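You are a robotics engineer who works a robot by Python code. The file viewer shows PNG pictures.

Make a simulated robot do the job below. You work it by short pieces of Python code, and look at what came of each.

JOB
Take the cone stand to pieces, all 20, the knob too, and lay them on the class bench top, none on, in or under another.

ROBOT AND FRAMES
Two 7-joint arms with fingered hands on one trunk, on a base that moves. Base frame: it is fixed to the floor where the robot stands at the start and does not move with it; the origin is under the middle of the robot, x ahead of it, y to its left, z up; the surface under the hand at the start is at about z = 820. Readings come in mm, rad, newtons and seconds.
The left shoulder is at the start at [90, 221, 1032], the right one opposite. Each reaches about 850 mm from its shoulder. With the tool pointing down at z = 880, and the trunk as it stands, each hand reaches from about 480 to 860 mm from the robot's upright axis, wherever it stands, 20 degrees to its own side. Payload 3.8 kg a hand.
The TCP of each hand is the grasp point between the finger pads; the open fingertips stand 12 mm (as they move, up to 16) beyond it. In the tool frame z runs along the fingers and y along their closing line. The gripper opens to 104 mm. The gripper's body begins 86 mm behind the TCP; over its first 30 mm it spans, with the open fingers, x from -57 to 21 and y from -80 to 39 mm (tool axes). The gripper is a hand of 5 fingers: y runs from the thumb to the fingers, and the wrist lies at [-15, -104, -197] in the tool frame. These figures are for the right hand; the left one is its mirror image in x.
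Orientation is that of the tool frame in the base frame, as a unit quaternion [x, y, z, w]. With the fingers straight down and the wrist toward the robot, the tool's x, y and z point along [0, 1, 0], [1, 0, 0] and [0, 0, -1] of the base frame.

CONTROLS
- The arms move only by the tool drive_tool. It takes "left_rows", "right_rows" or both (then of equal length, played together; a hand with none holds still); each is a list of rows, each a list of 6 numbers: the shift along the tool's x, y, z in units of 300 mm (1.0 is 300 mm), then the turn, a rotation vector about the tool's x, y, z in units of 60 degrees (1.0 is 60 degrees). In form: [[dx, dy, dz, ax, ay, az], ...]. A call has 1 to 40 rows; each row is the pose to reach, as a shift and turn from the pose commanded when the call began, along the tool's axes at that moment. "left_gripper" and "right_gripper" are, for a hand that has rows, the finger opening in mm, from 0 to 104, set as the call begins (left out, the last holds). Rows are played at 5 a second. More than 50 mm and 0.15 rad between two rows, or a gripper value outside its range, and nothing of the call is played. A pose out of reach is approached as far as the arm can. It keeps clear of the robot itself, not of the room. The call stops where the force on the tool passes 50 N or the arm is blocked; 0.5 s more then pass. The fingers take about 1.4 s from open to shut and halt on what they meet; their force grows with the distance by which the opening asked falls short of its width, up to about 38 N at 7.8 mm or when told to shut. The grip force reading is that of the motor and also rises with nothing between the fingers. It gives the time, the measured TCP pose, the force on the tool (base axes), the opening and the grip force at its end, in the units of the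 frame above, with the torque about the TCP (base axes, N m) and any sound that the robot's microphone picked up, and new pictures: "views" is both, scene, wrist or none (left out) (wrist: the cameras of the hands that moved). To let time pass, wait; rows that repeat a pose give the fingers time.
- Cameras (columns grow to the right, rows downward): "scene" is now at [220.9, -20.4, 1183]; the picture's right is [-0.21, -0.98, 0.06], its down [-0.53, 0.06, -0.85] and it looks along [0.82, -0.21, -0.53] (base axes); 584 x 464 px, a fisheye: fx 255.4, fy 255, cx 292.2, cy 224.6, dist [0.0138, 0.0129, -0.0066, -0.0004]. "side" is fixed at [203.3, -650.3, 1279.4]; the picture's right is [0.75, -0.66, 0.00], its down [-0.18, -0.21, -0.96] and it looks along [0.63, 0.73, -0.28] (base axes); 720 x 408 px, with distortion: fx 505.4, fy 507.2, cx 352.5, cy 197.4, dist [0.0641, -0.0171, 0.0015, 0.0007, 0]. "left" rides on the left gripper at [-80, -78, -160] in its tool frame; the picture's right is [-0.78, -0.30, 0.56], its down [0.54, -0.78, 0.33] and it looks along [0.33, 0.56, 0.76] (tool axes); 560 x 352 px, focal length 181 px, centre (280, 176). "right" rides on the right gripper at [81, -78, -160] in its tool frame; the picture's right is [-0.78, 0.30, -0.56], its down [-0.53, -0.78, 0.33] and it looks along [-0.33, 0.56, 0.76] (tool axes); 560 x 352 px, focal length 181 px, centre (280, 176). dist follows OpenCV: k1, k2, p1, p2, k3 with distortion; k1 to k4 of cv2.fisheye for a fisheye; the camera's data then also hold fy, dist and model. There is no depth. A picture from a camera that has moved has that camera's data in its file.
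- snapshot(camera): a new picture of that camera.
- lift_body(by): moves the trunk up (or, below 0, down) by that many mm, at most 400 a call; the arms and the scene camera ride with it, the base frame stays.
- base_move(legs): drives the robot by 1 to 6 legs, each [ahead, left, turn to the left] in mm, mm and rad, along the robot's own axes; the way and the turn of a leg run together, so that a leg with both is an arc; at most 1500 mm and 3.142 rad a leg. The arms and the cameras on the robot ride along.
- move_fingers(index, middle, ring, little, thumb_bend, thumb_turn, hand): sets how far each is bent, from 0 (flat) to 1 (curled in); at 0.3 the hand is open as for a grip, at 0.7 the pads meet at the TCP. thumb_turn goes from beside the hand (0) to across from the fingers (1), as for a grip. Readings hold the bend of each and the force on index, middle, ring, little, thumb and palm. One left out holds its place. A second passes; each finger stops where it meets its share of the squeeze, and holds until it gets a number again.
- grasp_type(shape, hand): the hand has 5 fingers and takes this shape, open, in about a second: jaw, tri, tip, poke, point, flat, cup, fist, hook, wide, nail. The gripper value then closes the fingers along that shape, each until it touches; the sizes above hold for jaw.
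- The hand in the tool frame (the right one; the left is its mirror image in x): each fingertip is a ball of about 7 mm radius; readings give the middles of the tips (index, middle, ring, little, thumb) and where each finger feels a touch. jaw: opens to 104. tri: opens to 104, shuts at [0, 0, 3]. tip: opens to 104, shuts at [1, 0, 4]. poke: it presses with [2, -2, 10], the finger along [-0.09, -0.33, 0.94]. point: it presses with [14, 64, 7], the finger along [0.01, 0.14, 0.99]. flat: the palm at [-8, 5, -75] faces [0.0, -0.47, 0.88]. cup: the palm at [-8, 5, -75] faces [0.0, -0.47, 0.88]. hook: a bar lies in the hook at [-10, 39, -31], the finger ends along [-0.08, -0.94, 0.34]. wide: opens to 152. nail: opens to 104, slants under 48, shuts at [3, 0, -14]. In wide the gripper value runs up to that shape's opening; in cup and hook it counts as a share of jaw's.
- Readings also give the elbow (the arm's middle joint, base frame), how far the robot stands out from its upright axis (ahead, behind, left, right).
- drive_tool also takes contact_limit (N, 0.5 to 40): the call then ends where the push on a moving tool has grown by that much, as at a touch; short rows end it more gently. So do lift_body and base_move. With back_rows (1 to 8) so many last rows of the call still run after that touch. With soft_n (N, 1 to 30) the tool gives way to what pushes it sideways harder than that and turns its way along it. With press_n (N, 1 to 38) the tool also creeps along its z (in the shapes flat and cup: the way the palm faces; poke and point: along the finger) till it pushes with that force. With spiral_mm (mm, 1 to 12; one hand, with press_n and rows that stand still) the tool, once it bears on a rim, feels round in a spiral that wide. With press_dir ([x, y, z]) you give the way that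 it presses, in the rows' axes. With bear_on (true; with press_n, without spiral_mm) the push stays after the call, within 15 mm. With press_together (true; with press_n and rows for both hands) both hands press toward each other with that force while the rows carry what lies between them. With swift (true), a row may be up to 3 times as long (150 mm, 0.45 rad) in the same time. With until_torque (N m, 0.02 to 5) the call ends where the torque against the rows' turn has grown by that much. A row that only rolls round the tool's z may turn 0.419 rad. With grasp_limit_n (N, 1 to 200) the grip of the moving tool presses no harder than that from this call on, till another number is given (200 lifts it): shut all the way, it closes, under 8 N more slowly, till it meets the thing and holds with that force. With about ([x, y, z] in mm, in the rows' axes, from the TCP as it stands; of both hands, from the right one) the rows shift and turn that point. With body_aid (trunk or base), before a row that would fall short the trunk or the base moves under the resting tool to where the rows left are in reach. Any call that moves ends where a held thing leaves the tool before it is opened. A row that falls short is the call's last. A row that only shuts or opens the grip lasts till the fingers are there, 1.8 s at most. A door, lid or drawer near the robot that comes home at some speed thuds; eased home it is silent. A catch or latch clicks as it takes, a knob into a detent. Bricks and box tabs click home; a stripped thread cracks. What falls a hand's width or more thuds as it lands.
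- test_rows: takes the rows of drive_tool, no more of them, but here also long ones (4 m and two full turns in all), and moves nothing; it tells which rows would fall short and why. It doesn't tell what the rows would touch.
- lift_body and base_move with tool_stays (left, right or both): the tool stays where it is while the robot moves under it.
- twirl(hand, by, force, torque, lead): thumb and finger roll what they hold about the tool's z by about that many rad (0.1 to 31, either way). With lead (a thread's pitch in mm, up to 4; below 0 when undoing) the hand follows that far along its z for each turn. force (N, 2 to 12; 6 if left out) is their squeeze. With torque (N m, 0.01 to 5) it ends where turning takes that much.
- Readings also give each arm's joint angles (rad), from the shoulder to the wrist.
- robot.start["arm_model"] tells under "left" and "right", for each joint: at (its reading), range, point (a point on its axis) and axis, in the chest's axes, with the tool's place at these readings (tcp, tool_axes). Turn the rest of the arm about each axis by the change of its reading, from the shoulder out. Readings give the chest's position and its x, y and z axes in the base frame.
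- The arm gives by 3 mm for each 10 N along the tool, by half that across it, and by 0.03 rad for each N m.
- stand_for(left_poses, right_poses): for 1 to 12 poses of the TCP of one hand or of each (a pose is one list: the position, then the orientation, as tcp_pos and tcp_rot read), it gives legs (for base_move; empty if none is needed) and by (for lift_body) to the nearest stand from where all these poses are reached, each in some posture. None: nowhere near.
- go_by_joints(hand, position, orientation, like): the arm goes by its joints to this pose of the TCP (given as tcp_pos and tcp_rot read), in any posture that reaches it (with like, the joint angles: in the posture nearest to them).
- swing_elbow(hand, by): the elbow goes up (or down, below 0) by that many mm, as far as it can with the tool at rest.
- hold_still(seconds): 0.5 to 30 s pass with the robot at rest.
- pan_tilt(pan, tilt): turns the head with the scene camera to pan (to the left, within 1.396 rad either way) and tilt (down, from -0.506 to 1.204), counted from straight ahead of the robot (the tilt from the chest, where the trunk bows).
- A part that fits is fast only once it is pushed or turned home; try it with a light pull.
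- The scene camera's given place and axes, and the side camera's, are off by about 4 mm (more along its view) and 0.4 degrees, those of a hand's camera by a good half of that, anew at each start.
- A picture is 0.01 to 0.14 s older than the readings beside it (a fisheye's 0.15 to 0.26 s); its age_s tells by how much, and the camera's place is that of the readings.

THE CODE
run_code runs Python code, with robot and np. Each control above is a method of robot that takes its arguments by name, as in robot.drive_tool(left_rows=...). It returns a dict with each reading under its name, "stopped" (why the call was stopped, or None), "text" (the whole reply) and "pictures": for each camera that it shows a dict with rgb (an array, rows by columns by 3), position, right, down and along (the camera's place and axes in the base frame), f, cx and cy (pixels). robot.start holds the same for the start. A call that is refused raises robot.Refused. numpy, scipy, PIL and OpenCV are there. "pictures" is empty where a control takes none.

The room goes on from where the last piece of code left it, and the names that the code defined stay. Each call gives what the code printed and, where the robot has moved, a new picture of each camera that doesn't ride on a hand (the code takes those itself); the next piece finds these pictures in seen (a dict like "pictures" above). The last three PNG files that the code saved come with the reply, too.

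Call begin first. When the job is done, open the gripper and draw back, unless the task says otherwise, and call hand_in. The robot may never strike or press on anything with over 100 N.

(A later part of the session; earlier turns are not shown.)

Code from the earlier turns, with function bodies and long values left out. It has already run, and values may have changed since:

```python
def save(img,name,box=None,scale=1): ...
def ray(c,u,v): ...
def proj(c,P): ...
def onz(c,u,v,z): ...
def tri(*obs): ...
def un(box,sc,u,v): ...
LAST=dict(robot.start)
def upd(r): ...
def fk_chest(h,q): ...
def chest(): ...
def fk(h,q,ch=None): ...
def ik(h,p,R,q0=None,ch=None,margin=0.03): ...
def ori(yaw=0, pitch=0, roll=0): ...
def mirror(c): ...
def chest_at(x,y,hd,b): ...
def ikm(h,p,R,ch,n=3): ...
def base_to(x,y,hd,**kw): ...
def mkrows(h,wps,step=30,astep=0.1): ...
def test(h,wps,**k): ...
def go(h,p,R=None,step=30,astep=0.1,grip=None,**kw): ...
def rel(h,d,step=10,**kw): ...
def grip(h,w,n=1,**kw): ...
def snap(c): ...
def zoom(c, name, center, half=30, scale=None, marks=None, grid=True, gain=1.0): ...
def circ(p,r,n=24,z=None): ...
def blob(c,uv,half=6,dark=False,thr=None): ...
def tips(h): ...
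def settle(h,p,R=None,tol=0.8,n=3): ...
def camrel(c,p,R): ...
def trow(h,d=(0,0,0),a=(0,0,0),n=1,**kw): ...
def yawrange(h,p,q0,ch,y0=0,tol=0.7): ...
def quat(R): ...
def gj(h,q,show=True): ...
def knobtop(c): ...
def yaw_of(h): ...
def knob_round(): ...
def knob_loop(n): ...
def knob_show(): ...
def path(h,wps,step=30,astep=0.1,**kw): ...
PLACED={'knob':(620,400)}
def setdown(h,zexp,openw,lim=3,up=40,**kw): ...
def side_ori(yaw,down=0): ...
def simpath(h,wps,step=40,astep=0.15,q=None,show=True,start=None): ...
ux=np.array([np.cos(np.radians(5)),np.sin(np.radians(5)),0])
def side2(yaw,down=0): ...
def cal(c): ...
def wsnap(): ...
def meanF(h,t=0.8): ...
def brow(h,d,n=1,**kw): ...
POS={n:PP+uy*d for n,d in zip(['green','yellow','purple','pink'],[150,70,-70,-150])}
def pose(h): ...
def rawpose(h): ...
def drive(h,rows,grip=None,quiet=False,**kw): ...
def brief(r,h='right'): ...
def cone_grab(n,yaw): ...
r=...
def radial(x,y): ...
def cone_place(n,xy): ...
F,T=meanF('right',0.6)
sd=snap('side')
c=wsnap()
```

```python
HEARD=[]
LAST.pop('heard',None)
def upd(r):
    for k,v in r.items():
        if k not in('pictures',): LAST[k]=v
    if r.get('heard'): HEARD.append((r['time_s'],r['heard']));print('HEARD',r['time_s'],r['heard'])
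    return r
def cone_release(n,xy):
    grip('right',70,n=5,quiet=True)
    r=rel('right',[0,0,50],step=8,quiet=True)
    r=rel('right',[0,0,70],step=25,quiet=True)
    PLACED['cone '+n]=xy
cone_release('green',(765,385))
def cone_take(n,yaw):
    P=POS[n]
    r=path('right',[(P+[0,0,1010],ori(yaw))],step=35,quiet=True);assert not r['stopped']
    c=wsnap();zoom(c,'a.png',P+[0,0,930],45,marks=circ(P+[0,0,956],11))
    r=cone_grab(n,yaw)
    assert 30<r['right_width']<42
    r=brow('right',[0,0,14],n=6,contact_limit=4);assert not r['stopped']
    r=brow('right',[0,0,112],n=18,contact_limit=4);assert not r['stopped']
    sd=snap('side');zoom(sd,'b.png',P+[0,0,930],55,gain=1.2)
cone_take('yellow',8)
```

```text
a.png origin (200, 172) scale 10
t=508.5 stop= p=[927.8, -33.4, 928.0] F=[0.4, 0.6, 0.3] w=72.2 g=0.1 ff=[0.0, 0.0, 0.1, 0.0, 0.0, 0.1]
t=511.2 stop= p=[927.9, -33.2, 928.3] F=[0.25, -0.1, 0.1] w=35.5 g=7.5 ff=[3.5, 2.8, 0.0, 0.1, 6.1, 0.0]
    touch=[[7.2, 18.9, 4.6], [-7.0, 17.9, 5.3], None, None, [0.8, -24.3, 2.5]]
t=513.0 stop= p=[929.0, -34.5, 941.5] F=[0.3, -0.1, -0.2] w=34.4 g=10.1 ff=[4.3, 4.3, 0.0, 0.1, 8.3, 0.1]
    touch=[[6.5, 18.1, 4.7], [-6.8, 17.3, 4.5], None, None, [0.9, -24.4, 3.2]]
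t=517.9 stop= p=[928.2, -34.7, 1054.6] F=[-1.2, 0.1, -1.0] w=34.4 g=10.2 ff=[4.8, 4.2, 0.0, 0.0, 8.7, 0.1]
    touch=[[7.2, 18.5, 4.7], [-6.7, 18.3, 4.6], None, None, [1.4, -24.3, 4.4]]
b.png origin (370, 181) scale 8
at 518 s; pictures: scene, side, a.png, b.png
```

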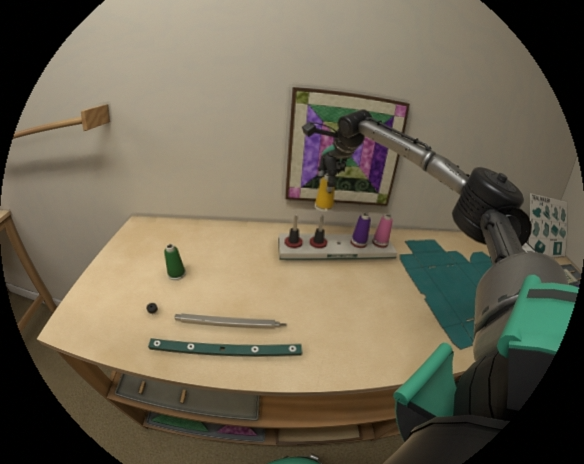

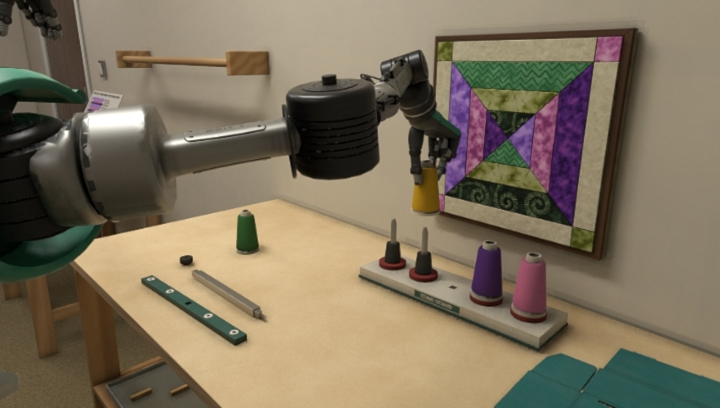

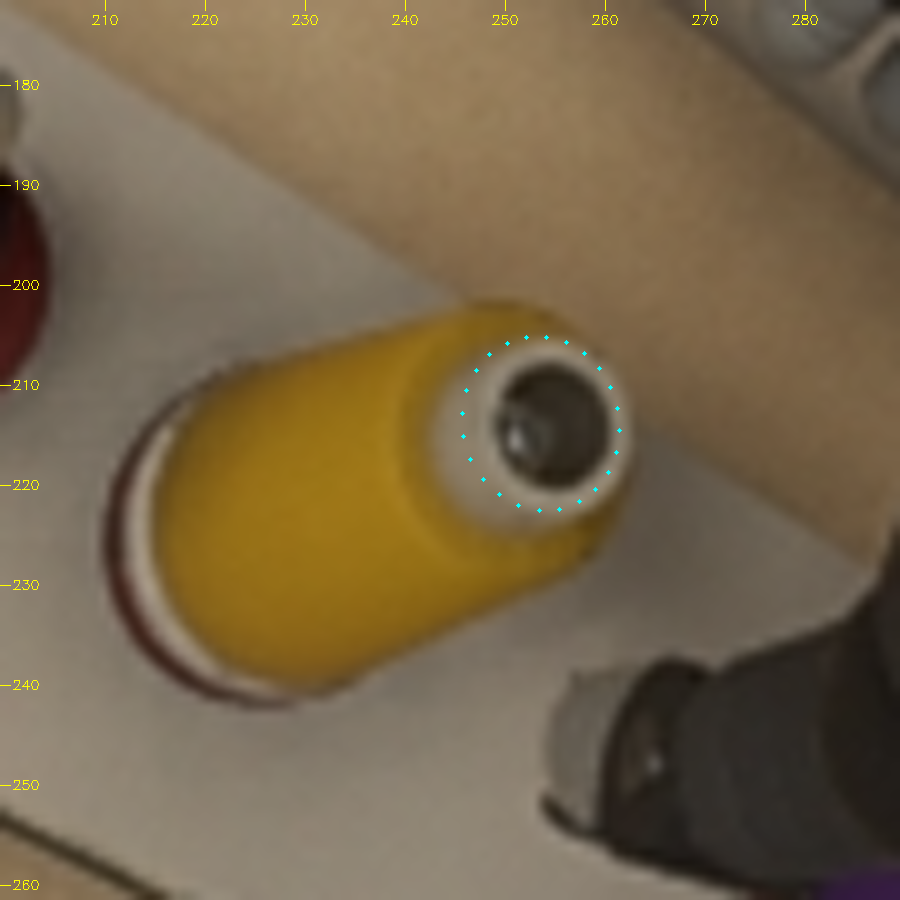

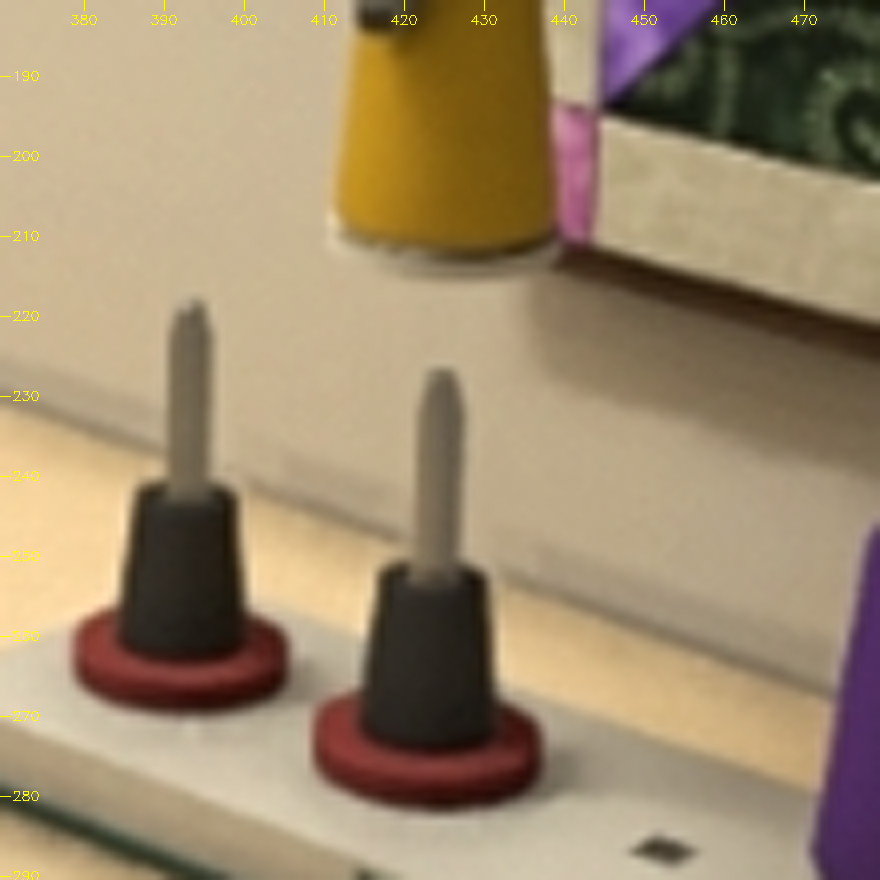

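```python
def cone_place(n,xy):
    yw=radial(*xy);p=pose('right')[0]
    W=[([p[0]-60,p[1]+20,1054],None),([xy[0],xy[1],1045],ori(yw)),([xy[0],xy[1],915],ori(yw),20)]
    t=test('right',W)['text'];assert t.startswith('every row'),t
    r=path('right',W,step=25,quiet=True);assert not r['stopped']
    print('elbow',r['right_elbow'])
    r=setdown('right',891,60);assert r['stopped']
    rel('right',[0,0,-0.6],quiet=True)
    cone_release(n,xy)
cone_place('yellow',(845,305))
cone_take('purple',0)
```

```text
elbow [564.7, -25.1, 1154.3]
t=526.0 stop=stopped in row 7 (right hand): the force on the tool changed by as muc p=[844.0, 305.9, 891.5] F=[-0.8, 0.5, 1.1] w=34.3 g=10.5 ff=[4.2, 4.8, 0.0, 0.0, 8.3, 0.0]
    touch=[[6.6, 17.8, 4.9], [-7.0, 17.7, 3.3], None, None, [1.1, -24.0, 4.6]]
a.png origin (199, 171) scale 10
t=538.3 stop= p=[941.2, -172.3, 927.5] F=[-0.9, 0.8, -0.4] w=72.7 g=0.0 ff=[0.1, 0.0, 0.0, 0.0, 0.0, 0.0]
t=540.9 stop= p=[941.2, -172.3, 927.3] F=[-0.01, -0.24, 0.17] w=37.0 g=6.3 ff=[3.3, 3.3, 0.1, 0.0, 6.6, 0.1]
    touch=[[7.4, 17.2, 3.9], [-6.9, 18.2, 4.5], None, None, [-0.2, -23.3, 3.4]]
t=542.5 stop= p=[940.6, -172.6, 943.5] F=[0.0, -0.1, -0.8] w=33.9 g=9.6 ff=[4.3, 4.9, 0.0, 0.0, 9.3, 0.1]
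    touch=[[6.9, 16.4, 6.0], [-8.2, 18.0, 5.0], None, None, [0.0, -24.2, 3.7]]
t=547.5 stop= p=[940.0, -174.1, 1055.5] F=[0.9, -0.5, -1.1] w=34.0 g=10.2 ff=[5.0, 5.2, 0.1, 0.0, 9.8, 0.0]
    touch=[[6.8, 17.3, 3.2], [-7.8, 17.7, 4.9], None, None, [-1.3, -23.9, 3.8]]
b.png origin (434, 200) scale 8
at 548 s; pictures: scene, side, a.png, b.png
```

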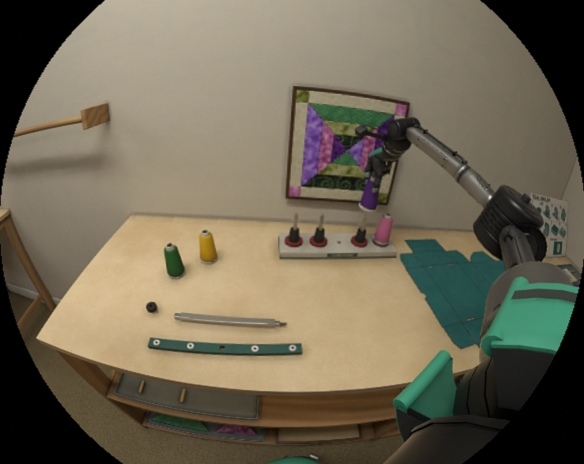

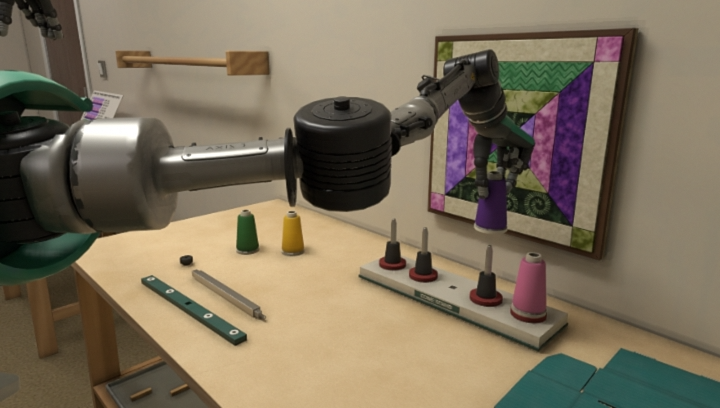

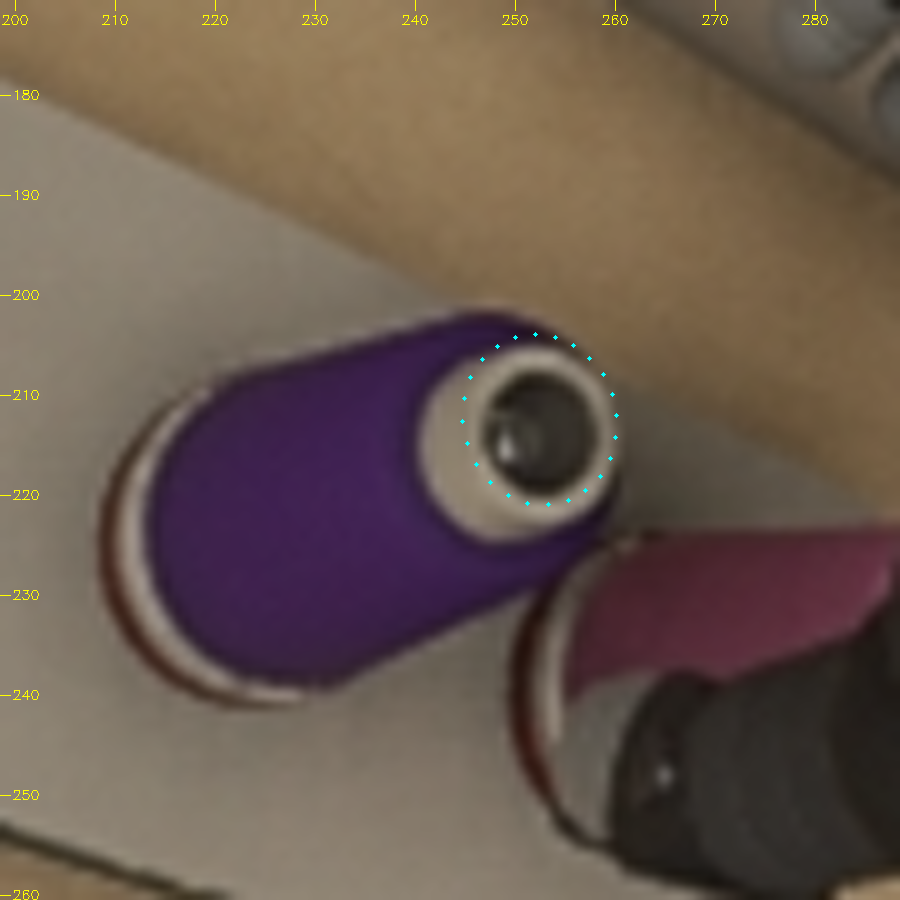

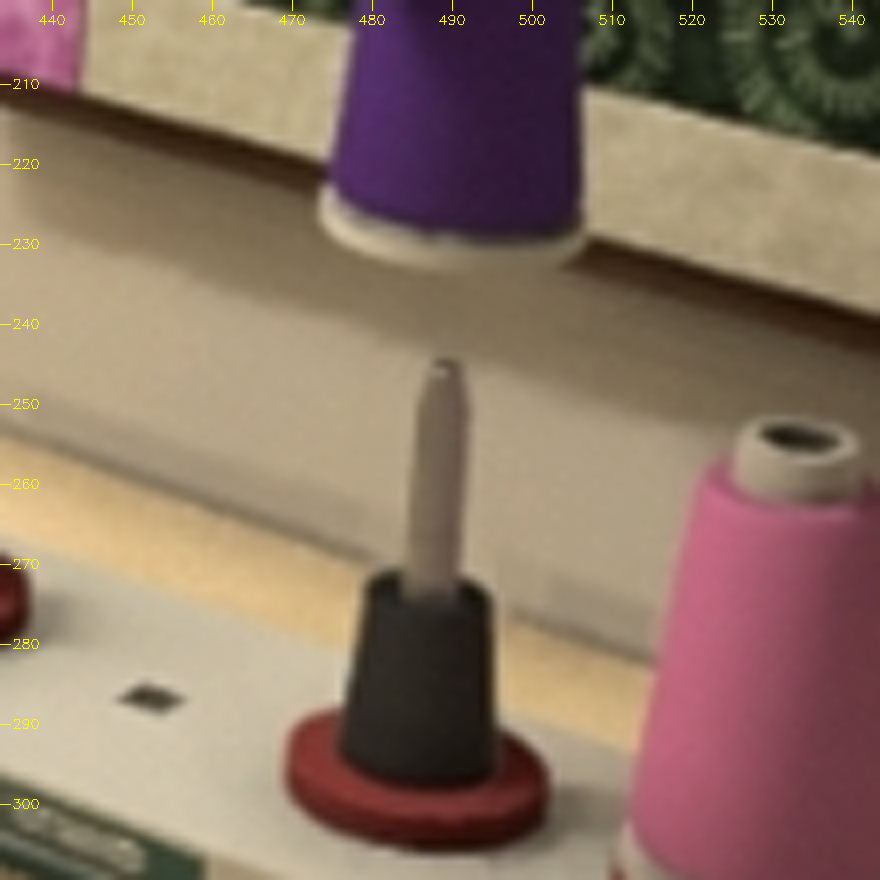

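```python
cone_place('purple',(912,215))
cone_take('pink',-8)
```

```text
elbow [569.3, -49.4, 1141.3]
t=556.1 stop=stopped in row 7 (right hand): the force on the tool changed by as muc p=[911.3, 215.9, 891.6] F=[0.7, 0.3, 0.0] w=34.2 g=9.9 ff=[4.3, 5.9, 0.1, 0.0, 9.5, 0.0]
    touch=[[7.3, 18.1, 4.5], [-7.7, 19.4, 4.9], None, None, [-1.1, -23.3, 3.3]]
a.png origin (201, 173) scale 10
t=568.4 stop= p=[947.6, -253.0, 928.2] F=[0.4, -0.1, 0.1] w=71.4 g=0.1 ff=[0.2, 0.1, 0.0, 0.0, 0.0, 0.1]
t=571.0 stop= p=[947.7, -252.9, 928.2] F=[-0.02, 0.0, 0.16] w=35.6 g=8.3 ff=[3.4, 4.3, 0.1, 0.1, 7.5, 0.0]
    touch=[[5.9, 18.1, 4.7], [-6.8, 18.1, 3.8], None, None, [0.6, -24.5, 3.5]]
t=572.5 stop= p=[947.8, -252.1, 941.5] F=[-0.4, 0.0, -1.1] w=35.1 g=10.5 ff=[4.5, 5.6, 0.0, 0.0, 9.7, 0.0]
    touch=[[6.4, 18.0, 4.3], [-6.7, 18.2, 4.1], None, None, [-0.6, -24.2, 2.3]]
t=577.5 stop= p=[946.4, -252.9, 1054.1] F=[-1.0, -0.9, -1.7] w=35.1 g=10.5 ff=[4.5, 5.6, 0.1, 0.0, 9.8, 0.0]
    touch=[[6.1, 17.9, 4.7], [-6.9, 18.4, 4.8], None, None, [-0.1, -23.6, 2.9]]
b.png origin (477, 214) scale 8
at 578 s; pictures: scene, side, a.png, b.png
```

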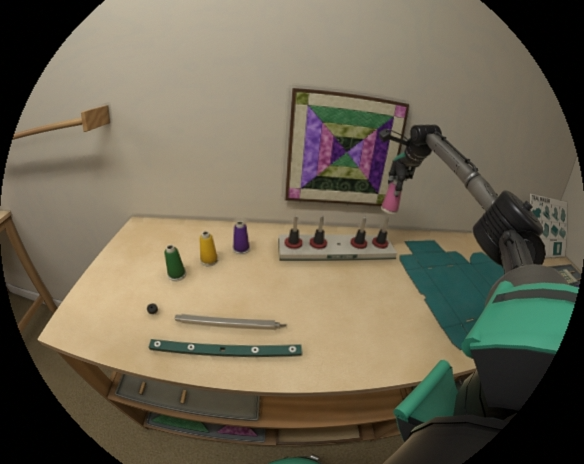

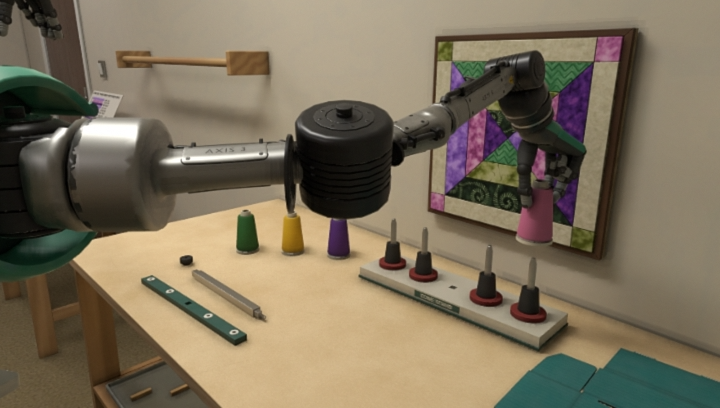

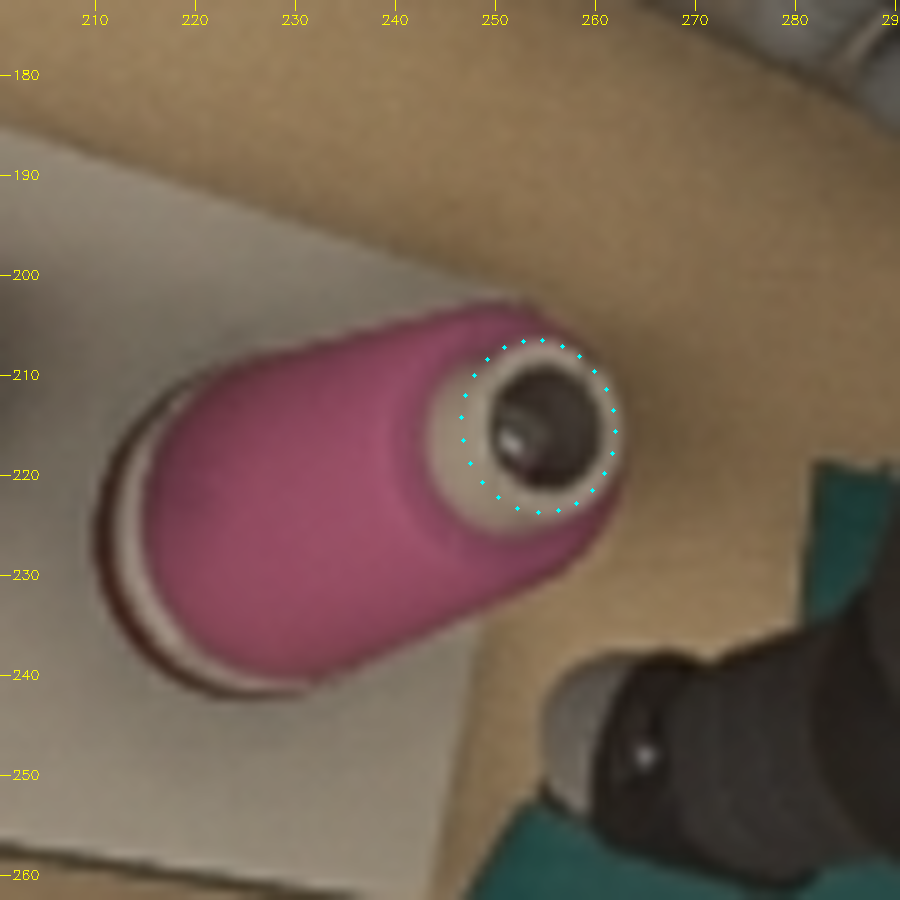

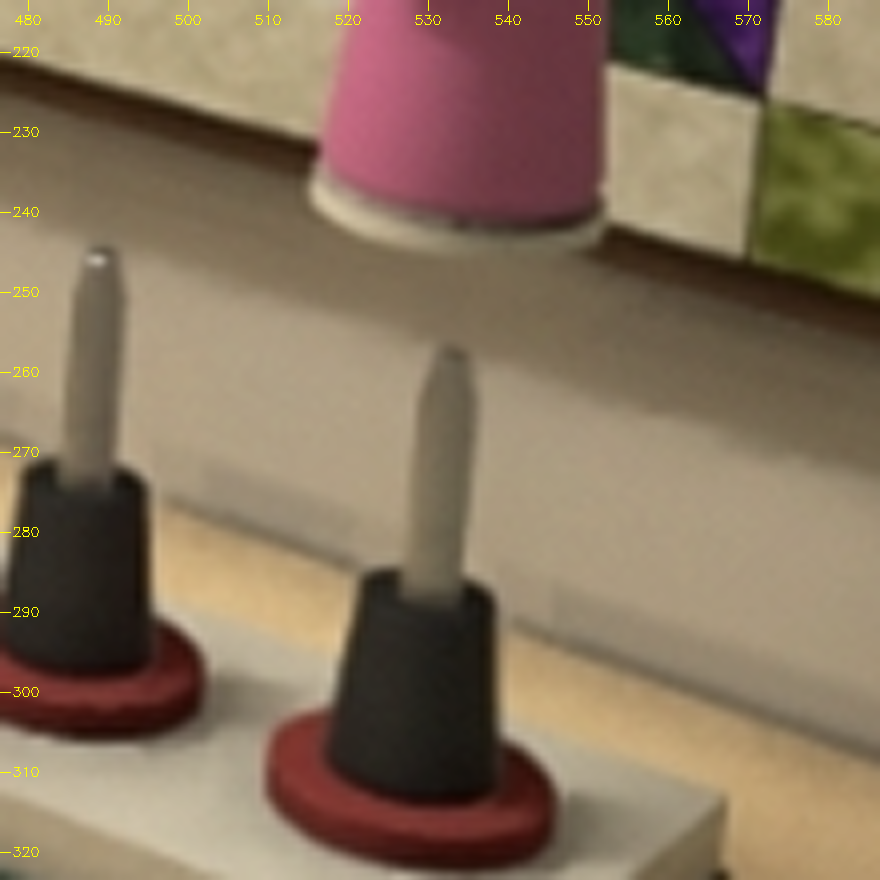

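```python
cone_place('pink',(735,265))
P=POS['green']
r=path('right',[(P+[0,0,1010],ori(10)),(P+[0,0,975],ori(10))],step=30,grip=55)
c=wsnap();sd=snap('side')
mk=np.vstack([circ(P+[0,0,900],12),circ(P+[0,0,856],28),circ(P+[0,0,844],28),[P+[0,0,950]]])
zoom(c,'a.png',P+[0,0,890],35,marks=mk,gain=1.4)
P=POS['pink'];mk=np.vstack([circ(P+[0,0,900],12),circ(P+[0,0,856],28),circ(P+[0,0,844],28),[P+[0,0,950]]])
zoom(sd,'b.png',P+[0,0,895],40,marks=mk,gain=1.4)
```

```text
elbow [569.7, -130.1, 1130.0]
t=587.2 stop=stopped in row 8 (right hand): the force on the tool changed by as muc p=[734.5, 265.4, 892.4] F=[0.1, -0.3, -0.3] w=34.2 g=9.9 ff=[3.9, 6.3, 0.0, 0.0, 9.6, 0.0]
    touch=[[6.7, 18.0, 4.9], [-7.4, 18.3, 4.1], None, None, [0.7, -22.3, 4.0]]
t=595.9 stop= p=[920.7, 44.0, 975.6] F=[0.4, -0.2, 0.3] w=54.3 g=0.0 ff=[0.0, 0.0, 0.0, 0.1, 0.0, 0.0]
a.png origin (208, 183) scale 12
b.png origin (490, 248) scale 11
at 596 s; pictures: scene, side, a.png, b.png
```

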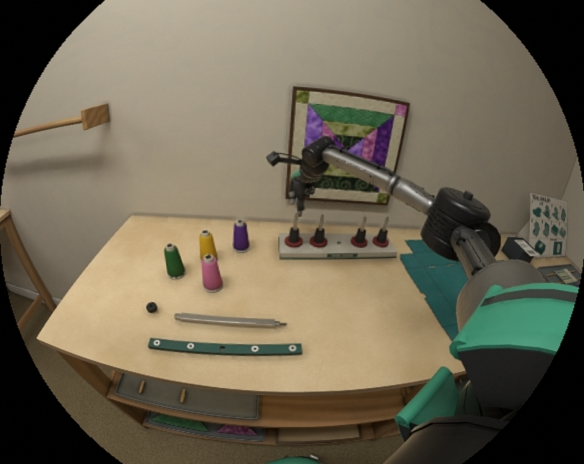

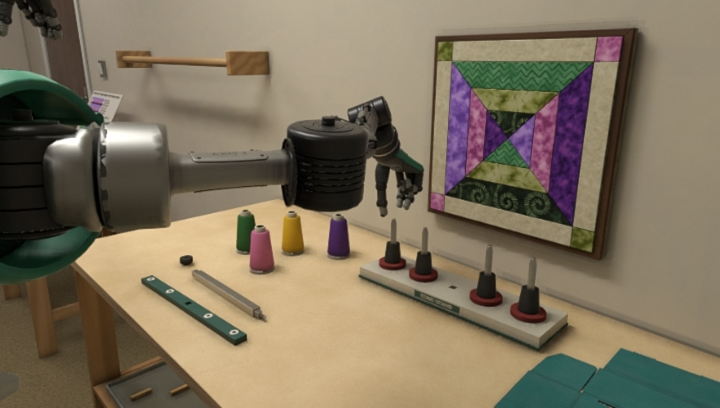

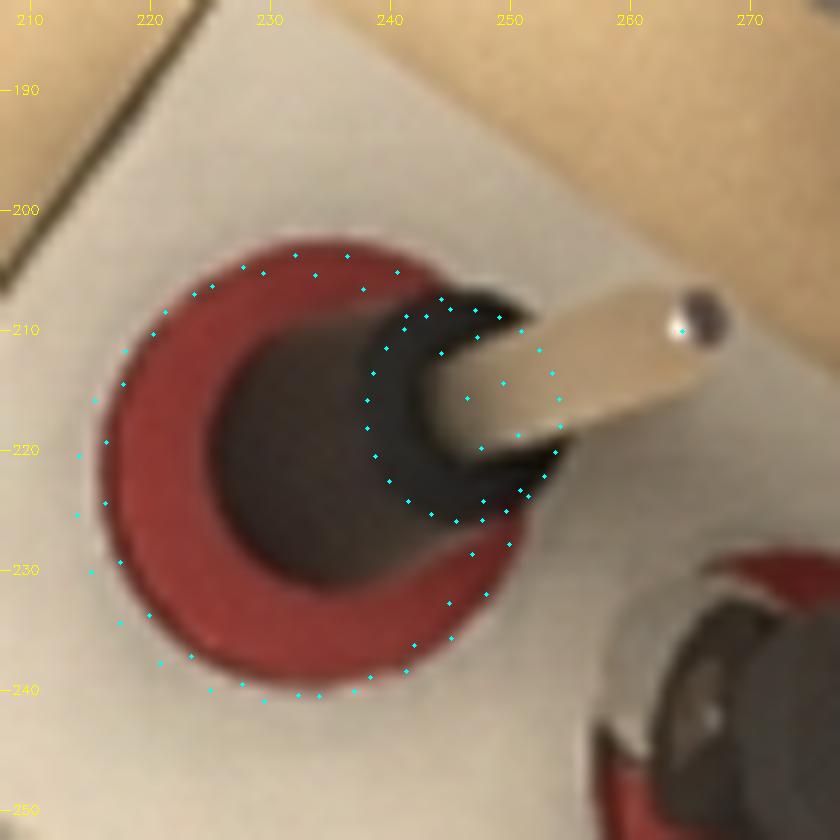

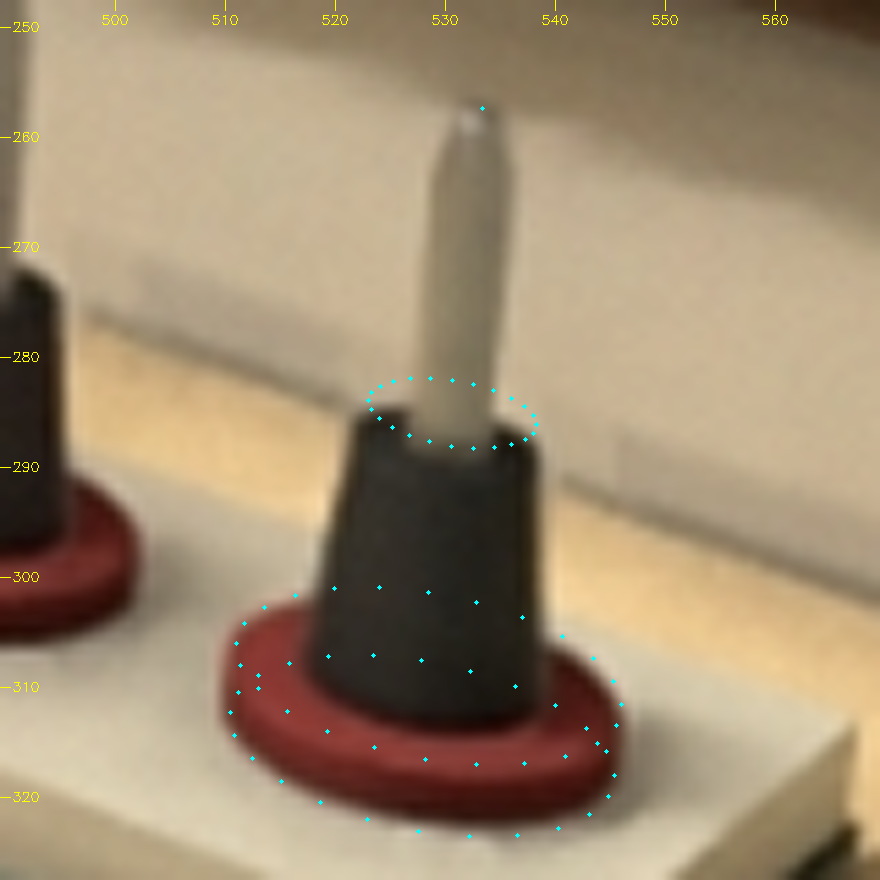

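```python
def holder_take(n,yaw):
    P=POS[n]+ux*0.0
    if np.linalg.norm(pose('right')[0]-(P+[0,0,975]))>10:
        p=pose('right')[0]
        r=path('right',[([p[0],p[1],max(p[2],1000)],None),(P+[0,0,1000],ori(yaw))],step=35,grip=55,quiet=True);assert not r['stopped']
    r=go('right',P+[0,0,940],ori(yaw),step=12,grip=55,quiet=True)
    r=go('right',P+[0,0,892],ori(yaw),step=6,contact_limit=3);assert not r['stopped']
    r=grip('right',0,n=4,grasp_limit_n=7)
    assert 17<r['right_width']<32
    r=brow('right',[0,0,10],n=5,contact_limit=4)
    sd=snap('side');zoom(sd,'a.png',P+[0,0,900],45,gain=1.3)
    assert not r['stopped']
    r=brow('right',[0,0,110],n=18,contact_limit=3)
    sd=snap('side');zoom(sd,'b.png',P+[0,0,925],55,gain=1.3)
    c=wsnap();zoom(c,'c.png',(255,215),50,gain=1.3)
    assert not r['stopped']
holder_take('green',10)
```

```text
t=599.3 stop= p=[921.3, 44.8, 891.7] F=[0.2, -0.1, 1.2] w=54.3 g=0.0 ff=[0.0, 0.0, 0.0, 0.0, 0.0, 0.1]
t=602.0 stop= p=[921.7, 45.0, 891.8] F=[1.12, 0.3, 0.33] w=23.2 g=7.1 ff=[5.2, 2.3, 0.0, 0.1, 5.2, 0.1]
    touch=[[7.2, 12.2, 5.6], [-5.9, 12.2, 4.3], None, None, [1.7, -15.6, 2.5]]
t=603.5 stop= p=[921.6, 45.2, 900.5] F=[2.9, 0.6, -1.6] w=22.7 g=7.3 ff=[5.1, 2.8, 0.1, 0.1, 4.3, 0.1]
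    touch=[[7.0, 13.5, 4.8], [-5.7, 13.0, 4.1], None, None, [0.9, -15.2, 1.7]]
a.png origin (348, 195) scale 10
t=606.4 stop=stopped in row 10 (right hand): the force on the tool changed by as mu p=[921.9, 46.1, 951.3] F=[3.1, 0.0, 1.2] w=21.7 g=7.3 ff=[5.3, 4.0, 0.1, 0.0, 5.5, 0.0]
    touch=[[5.7, 13.0, 5.0], [-5.8, 12.7, 4.9], None, None, [1.8, -15.0, 3.3]]
b.png origin (338, 174) scale 8
c.png origin (205, 165) scale 9
Traceback (most recent call last):
  File "code56", line 18, in <module>
    holder_take('green',10)
    ~~~~~~~~~~~^^^^^^^^^^^^
  File "code56", line 17, in holder_take
    assert not r['stopped']
           ^^^^^^^^^^^^^^^^
AssertionError
at 606 s; pictures: scene, side, a.png, b.png, c.png
```

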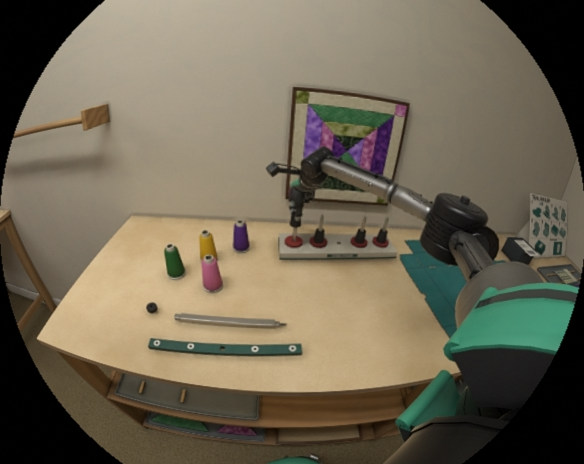

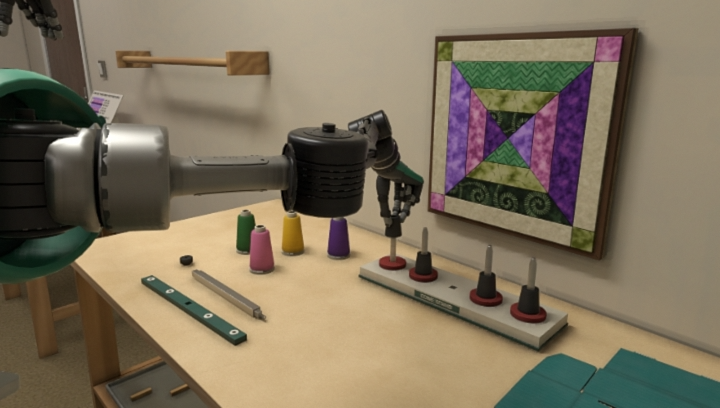

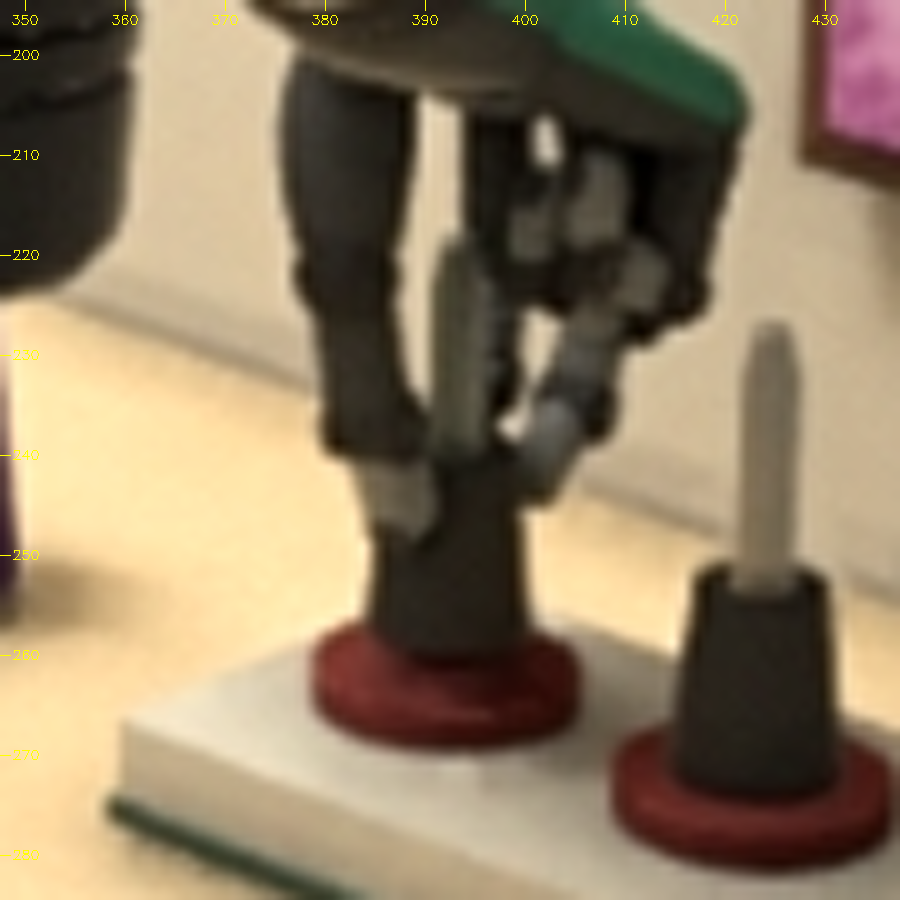

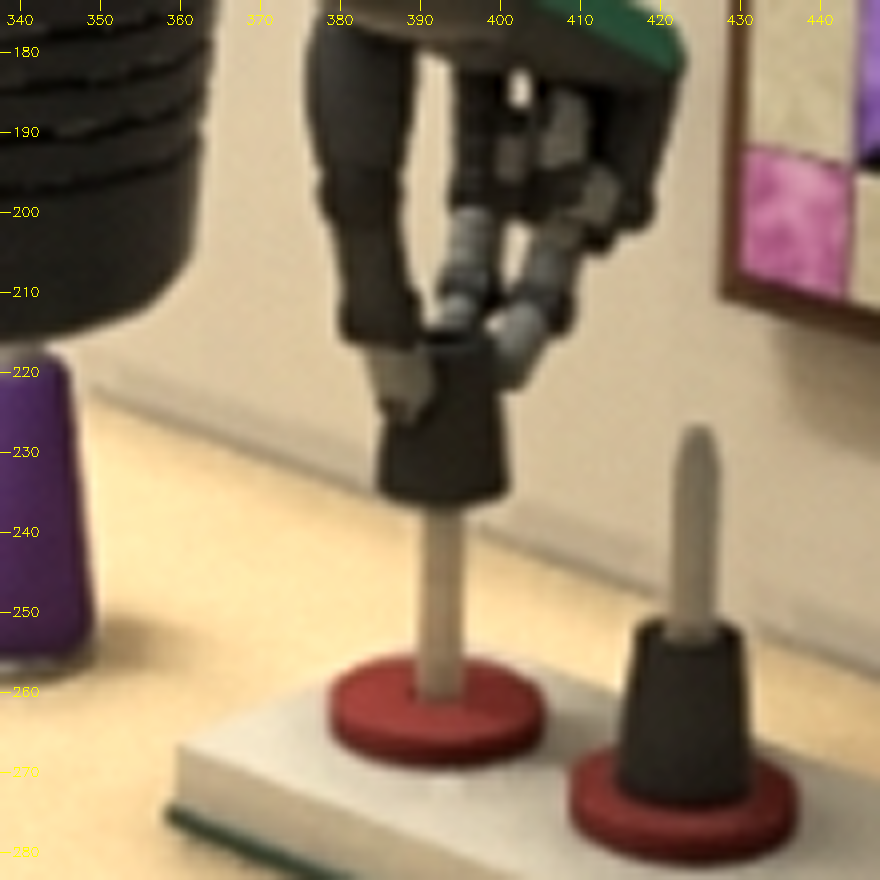

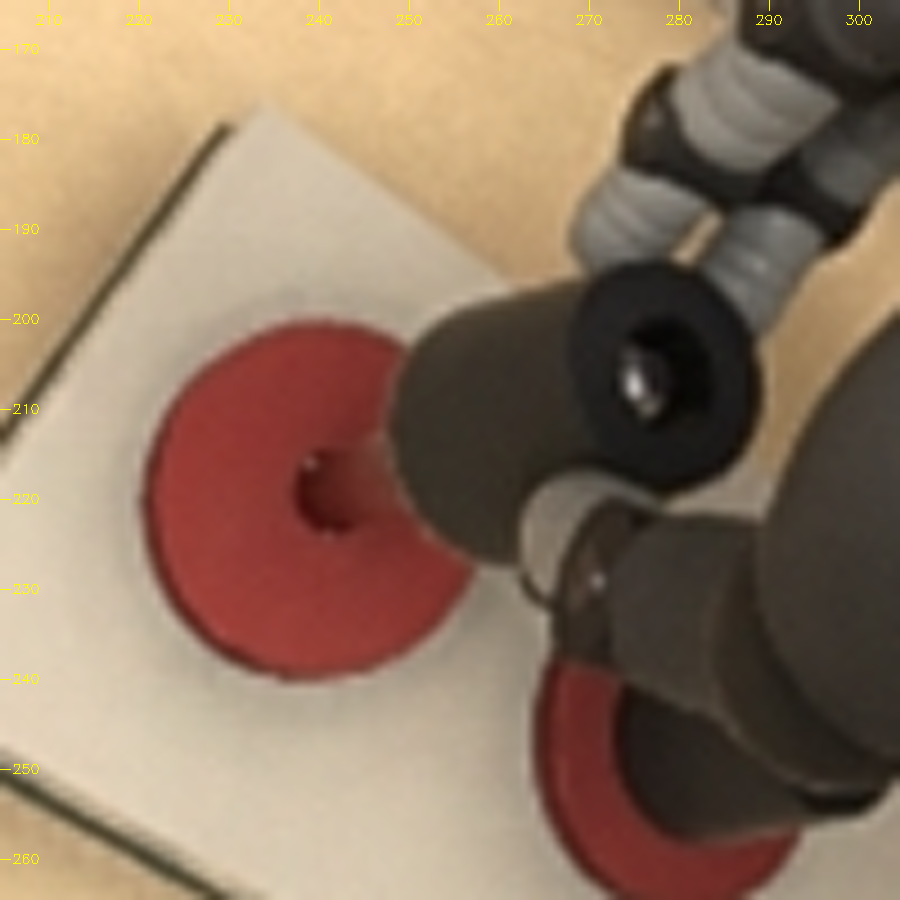

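```python
def null_side(h,tol=0.6,n=4,gain=0.45):
    for i in range(n):
        F,T=meanF(h,0.6)
        if np.hypot(F[0],F[1])<tol: break
        brow(h,[np.clip(F[0]*gain,-1.5,1.5),np.clip(F[1]*gain,-1.5,1.5),0],n=1,quiet=True)
    print('  null',F,rawpose(h)[0])
    return F
def lift_off(h,ztarget,lim=3,step=5):
    for k in range(8):
        dz=ztarget-pose(h)[0][2]
        if dz<3: return True
        r=brow(h,[0,0,dz],n=min(40,int(dz/step)+1),contact_limit=lim,quiet=True)
        if r['stopped']: null_side(h)
    return False
null_side('right')
print(lift_off('right',1015))
sd=snap('side');zoom(sd,'b.png',POS['green']+[0,0,925],55,gain=1.3)
c=wsnap();zoom(c,'c.png',(255,215),50,gain=1.3)
```

```text
null [ 0.1  -0.05 -0.41] [922.6  46.1 951.9]
True
b.png origin (338, 174) scale 8
c.png origin (205, 165) scale 9
at 613 s; pictures: scene, side, b.png, c.png
```

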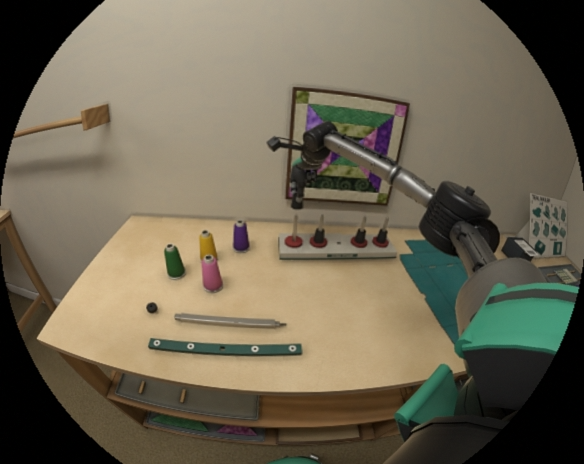

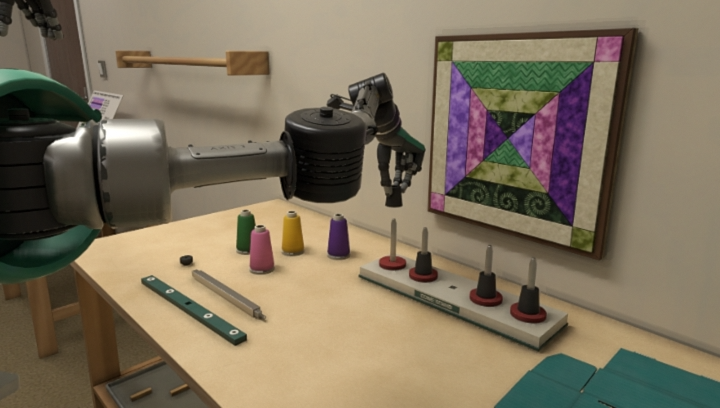

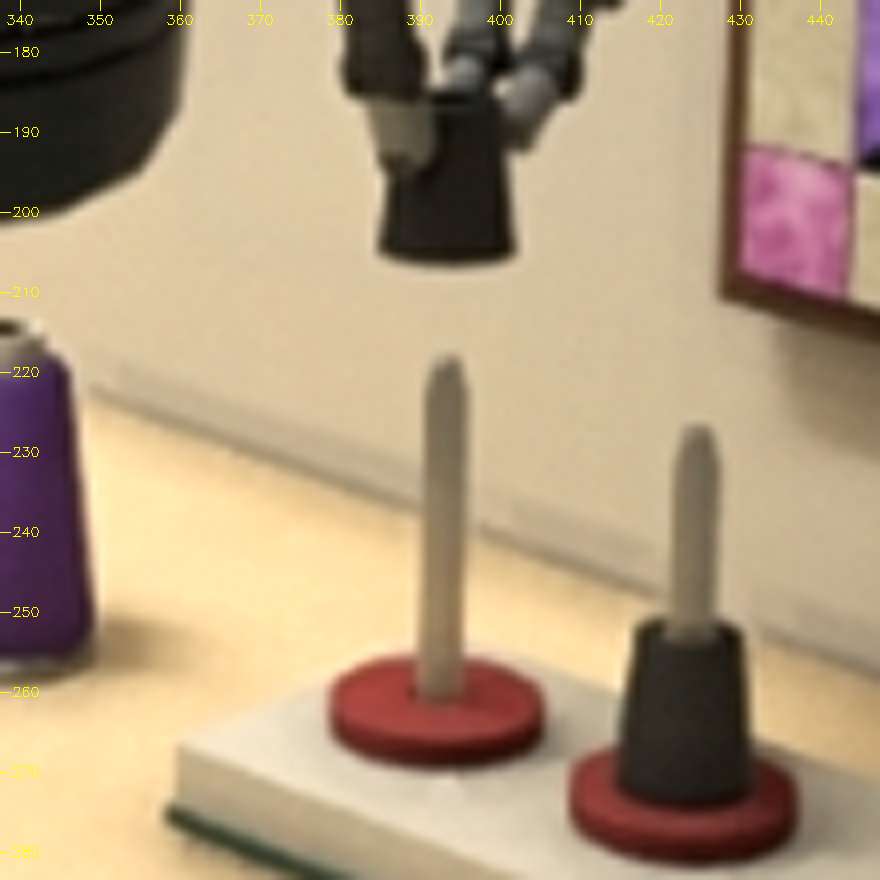

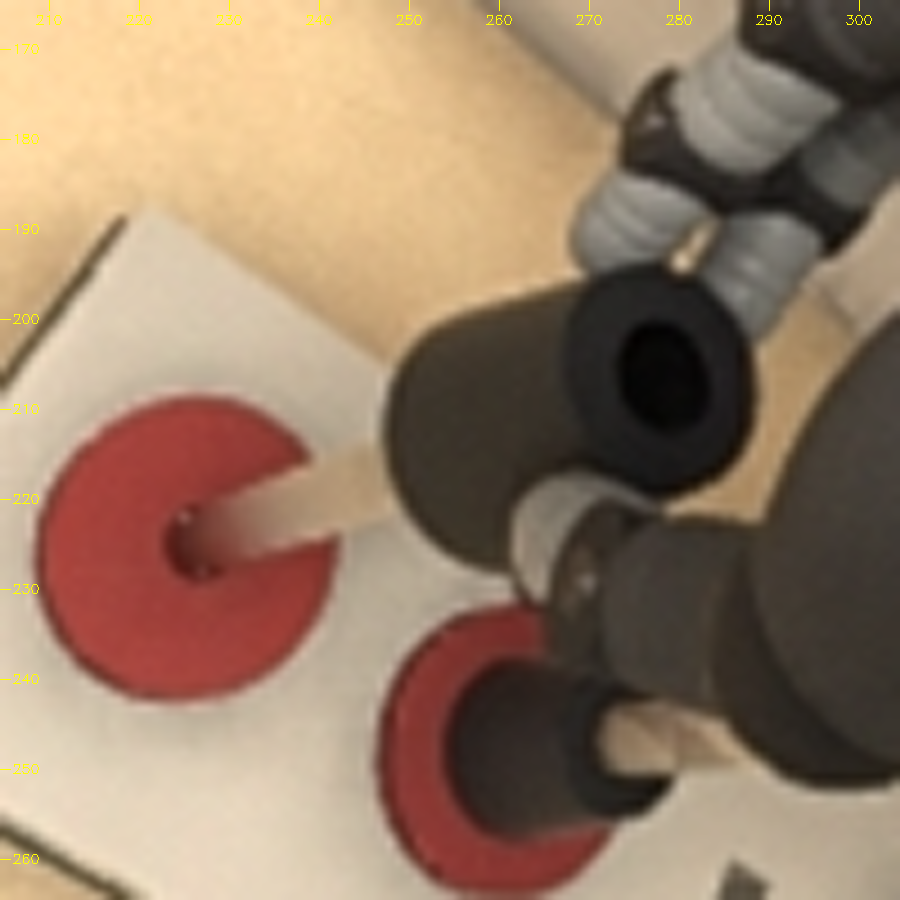

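```python
def holder_place(n,xy):
    yw=radial(*xy);p=pose('right')[0]
    W=[([p[0]-70,p[1]+20,1015],None),([xy[0],xy[1],1010],ori(yw)),([xy[0],xy[1],885],ori(yw),20)]
    t=test('right',W)['text'];assert t.startswith('every row'),t
    r=go('right',*W[0],quiet=True)
    r=path('right',W[1:],step=28,quiet=True);assert not r['stopped']
    print('elbow',r['right_elbow'])
    r=setdown('right',858,60,lim=2.5);assert r['stopped']
    rel('right',[0,0,-0.6],quiet=True)
    grip('right',55,n=5,quiet=True)
    r=rel('right',[0,0,32],step=8,quiet=True)
    r=rel('right',[0,0,110],step=25,quiet=True)
    PLACED['holder '+n]=xy
holder_place('green',(690,475))
c=wsnap();save(c,'a.png',None,2)
```

```text
elbow [495.4, 85.3, 1117.1]
t=622.8 stop=stopped in row 8 (right hand): the force on the tool changed by as muc p=[693.0, 477.0, 856.3] F=[-0.9, 0.4, 0.8] w=21.1 g=5.8 ff=[3.6, 1.6, 0.0, 0.0, 5.0, 0.1]
    touch=[[7.1, 11.1, 4.9], [-6.0, 11.2, 3.7], None, None, [-0.5, -17.1, 3.8]]
at 629 s; pictures: scene, side, a.png
```

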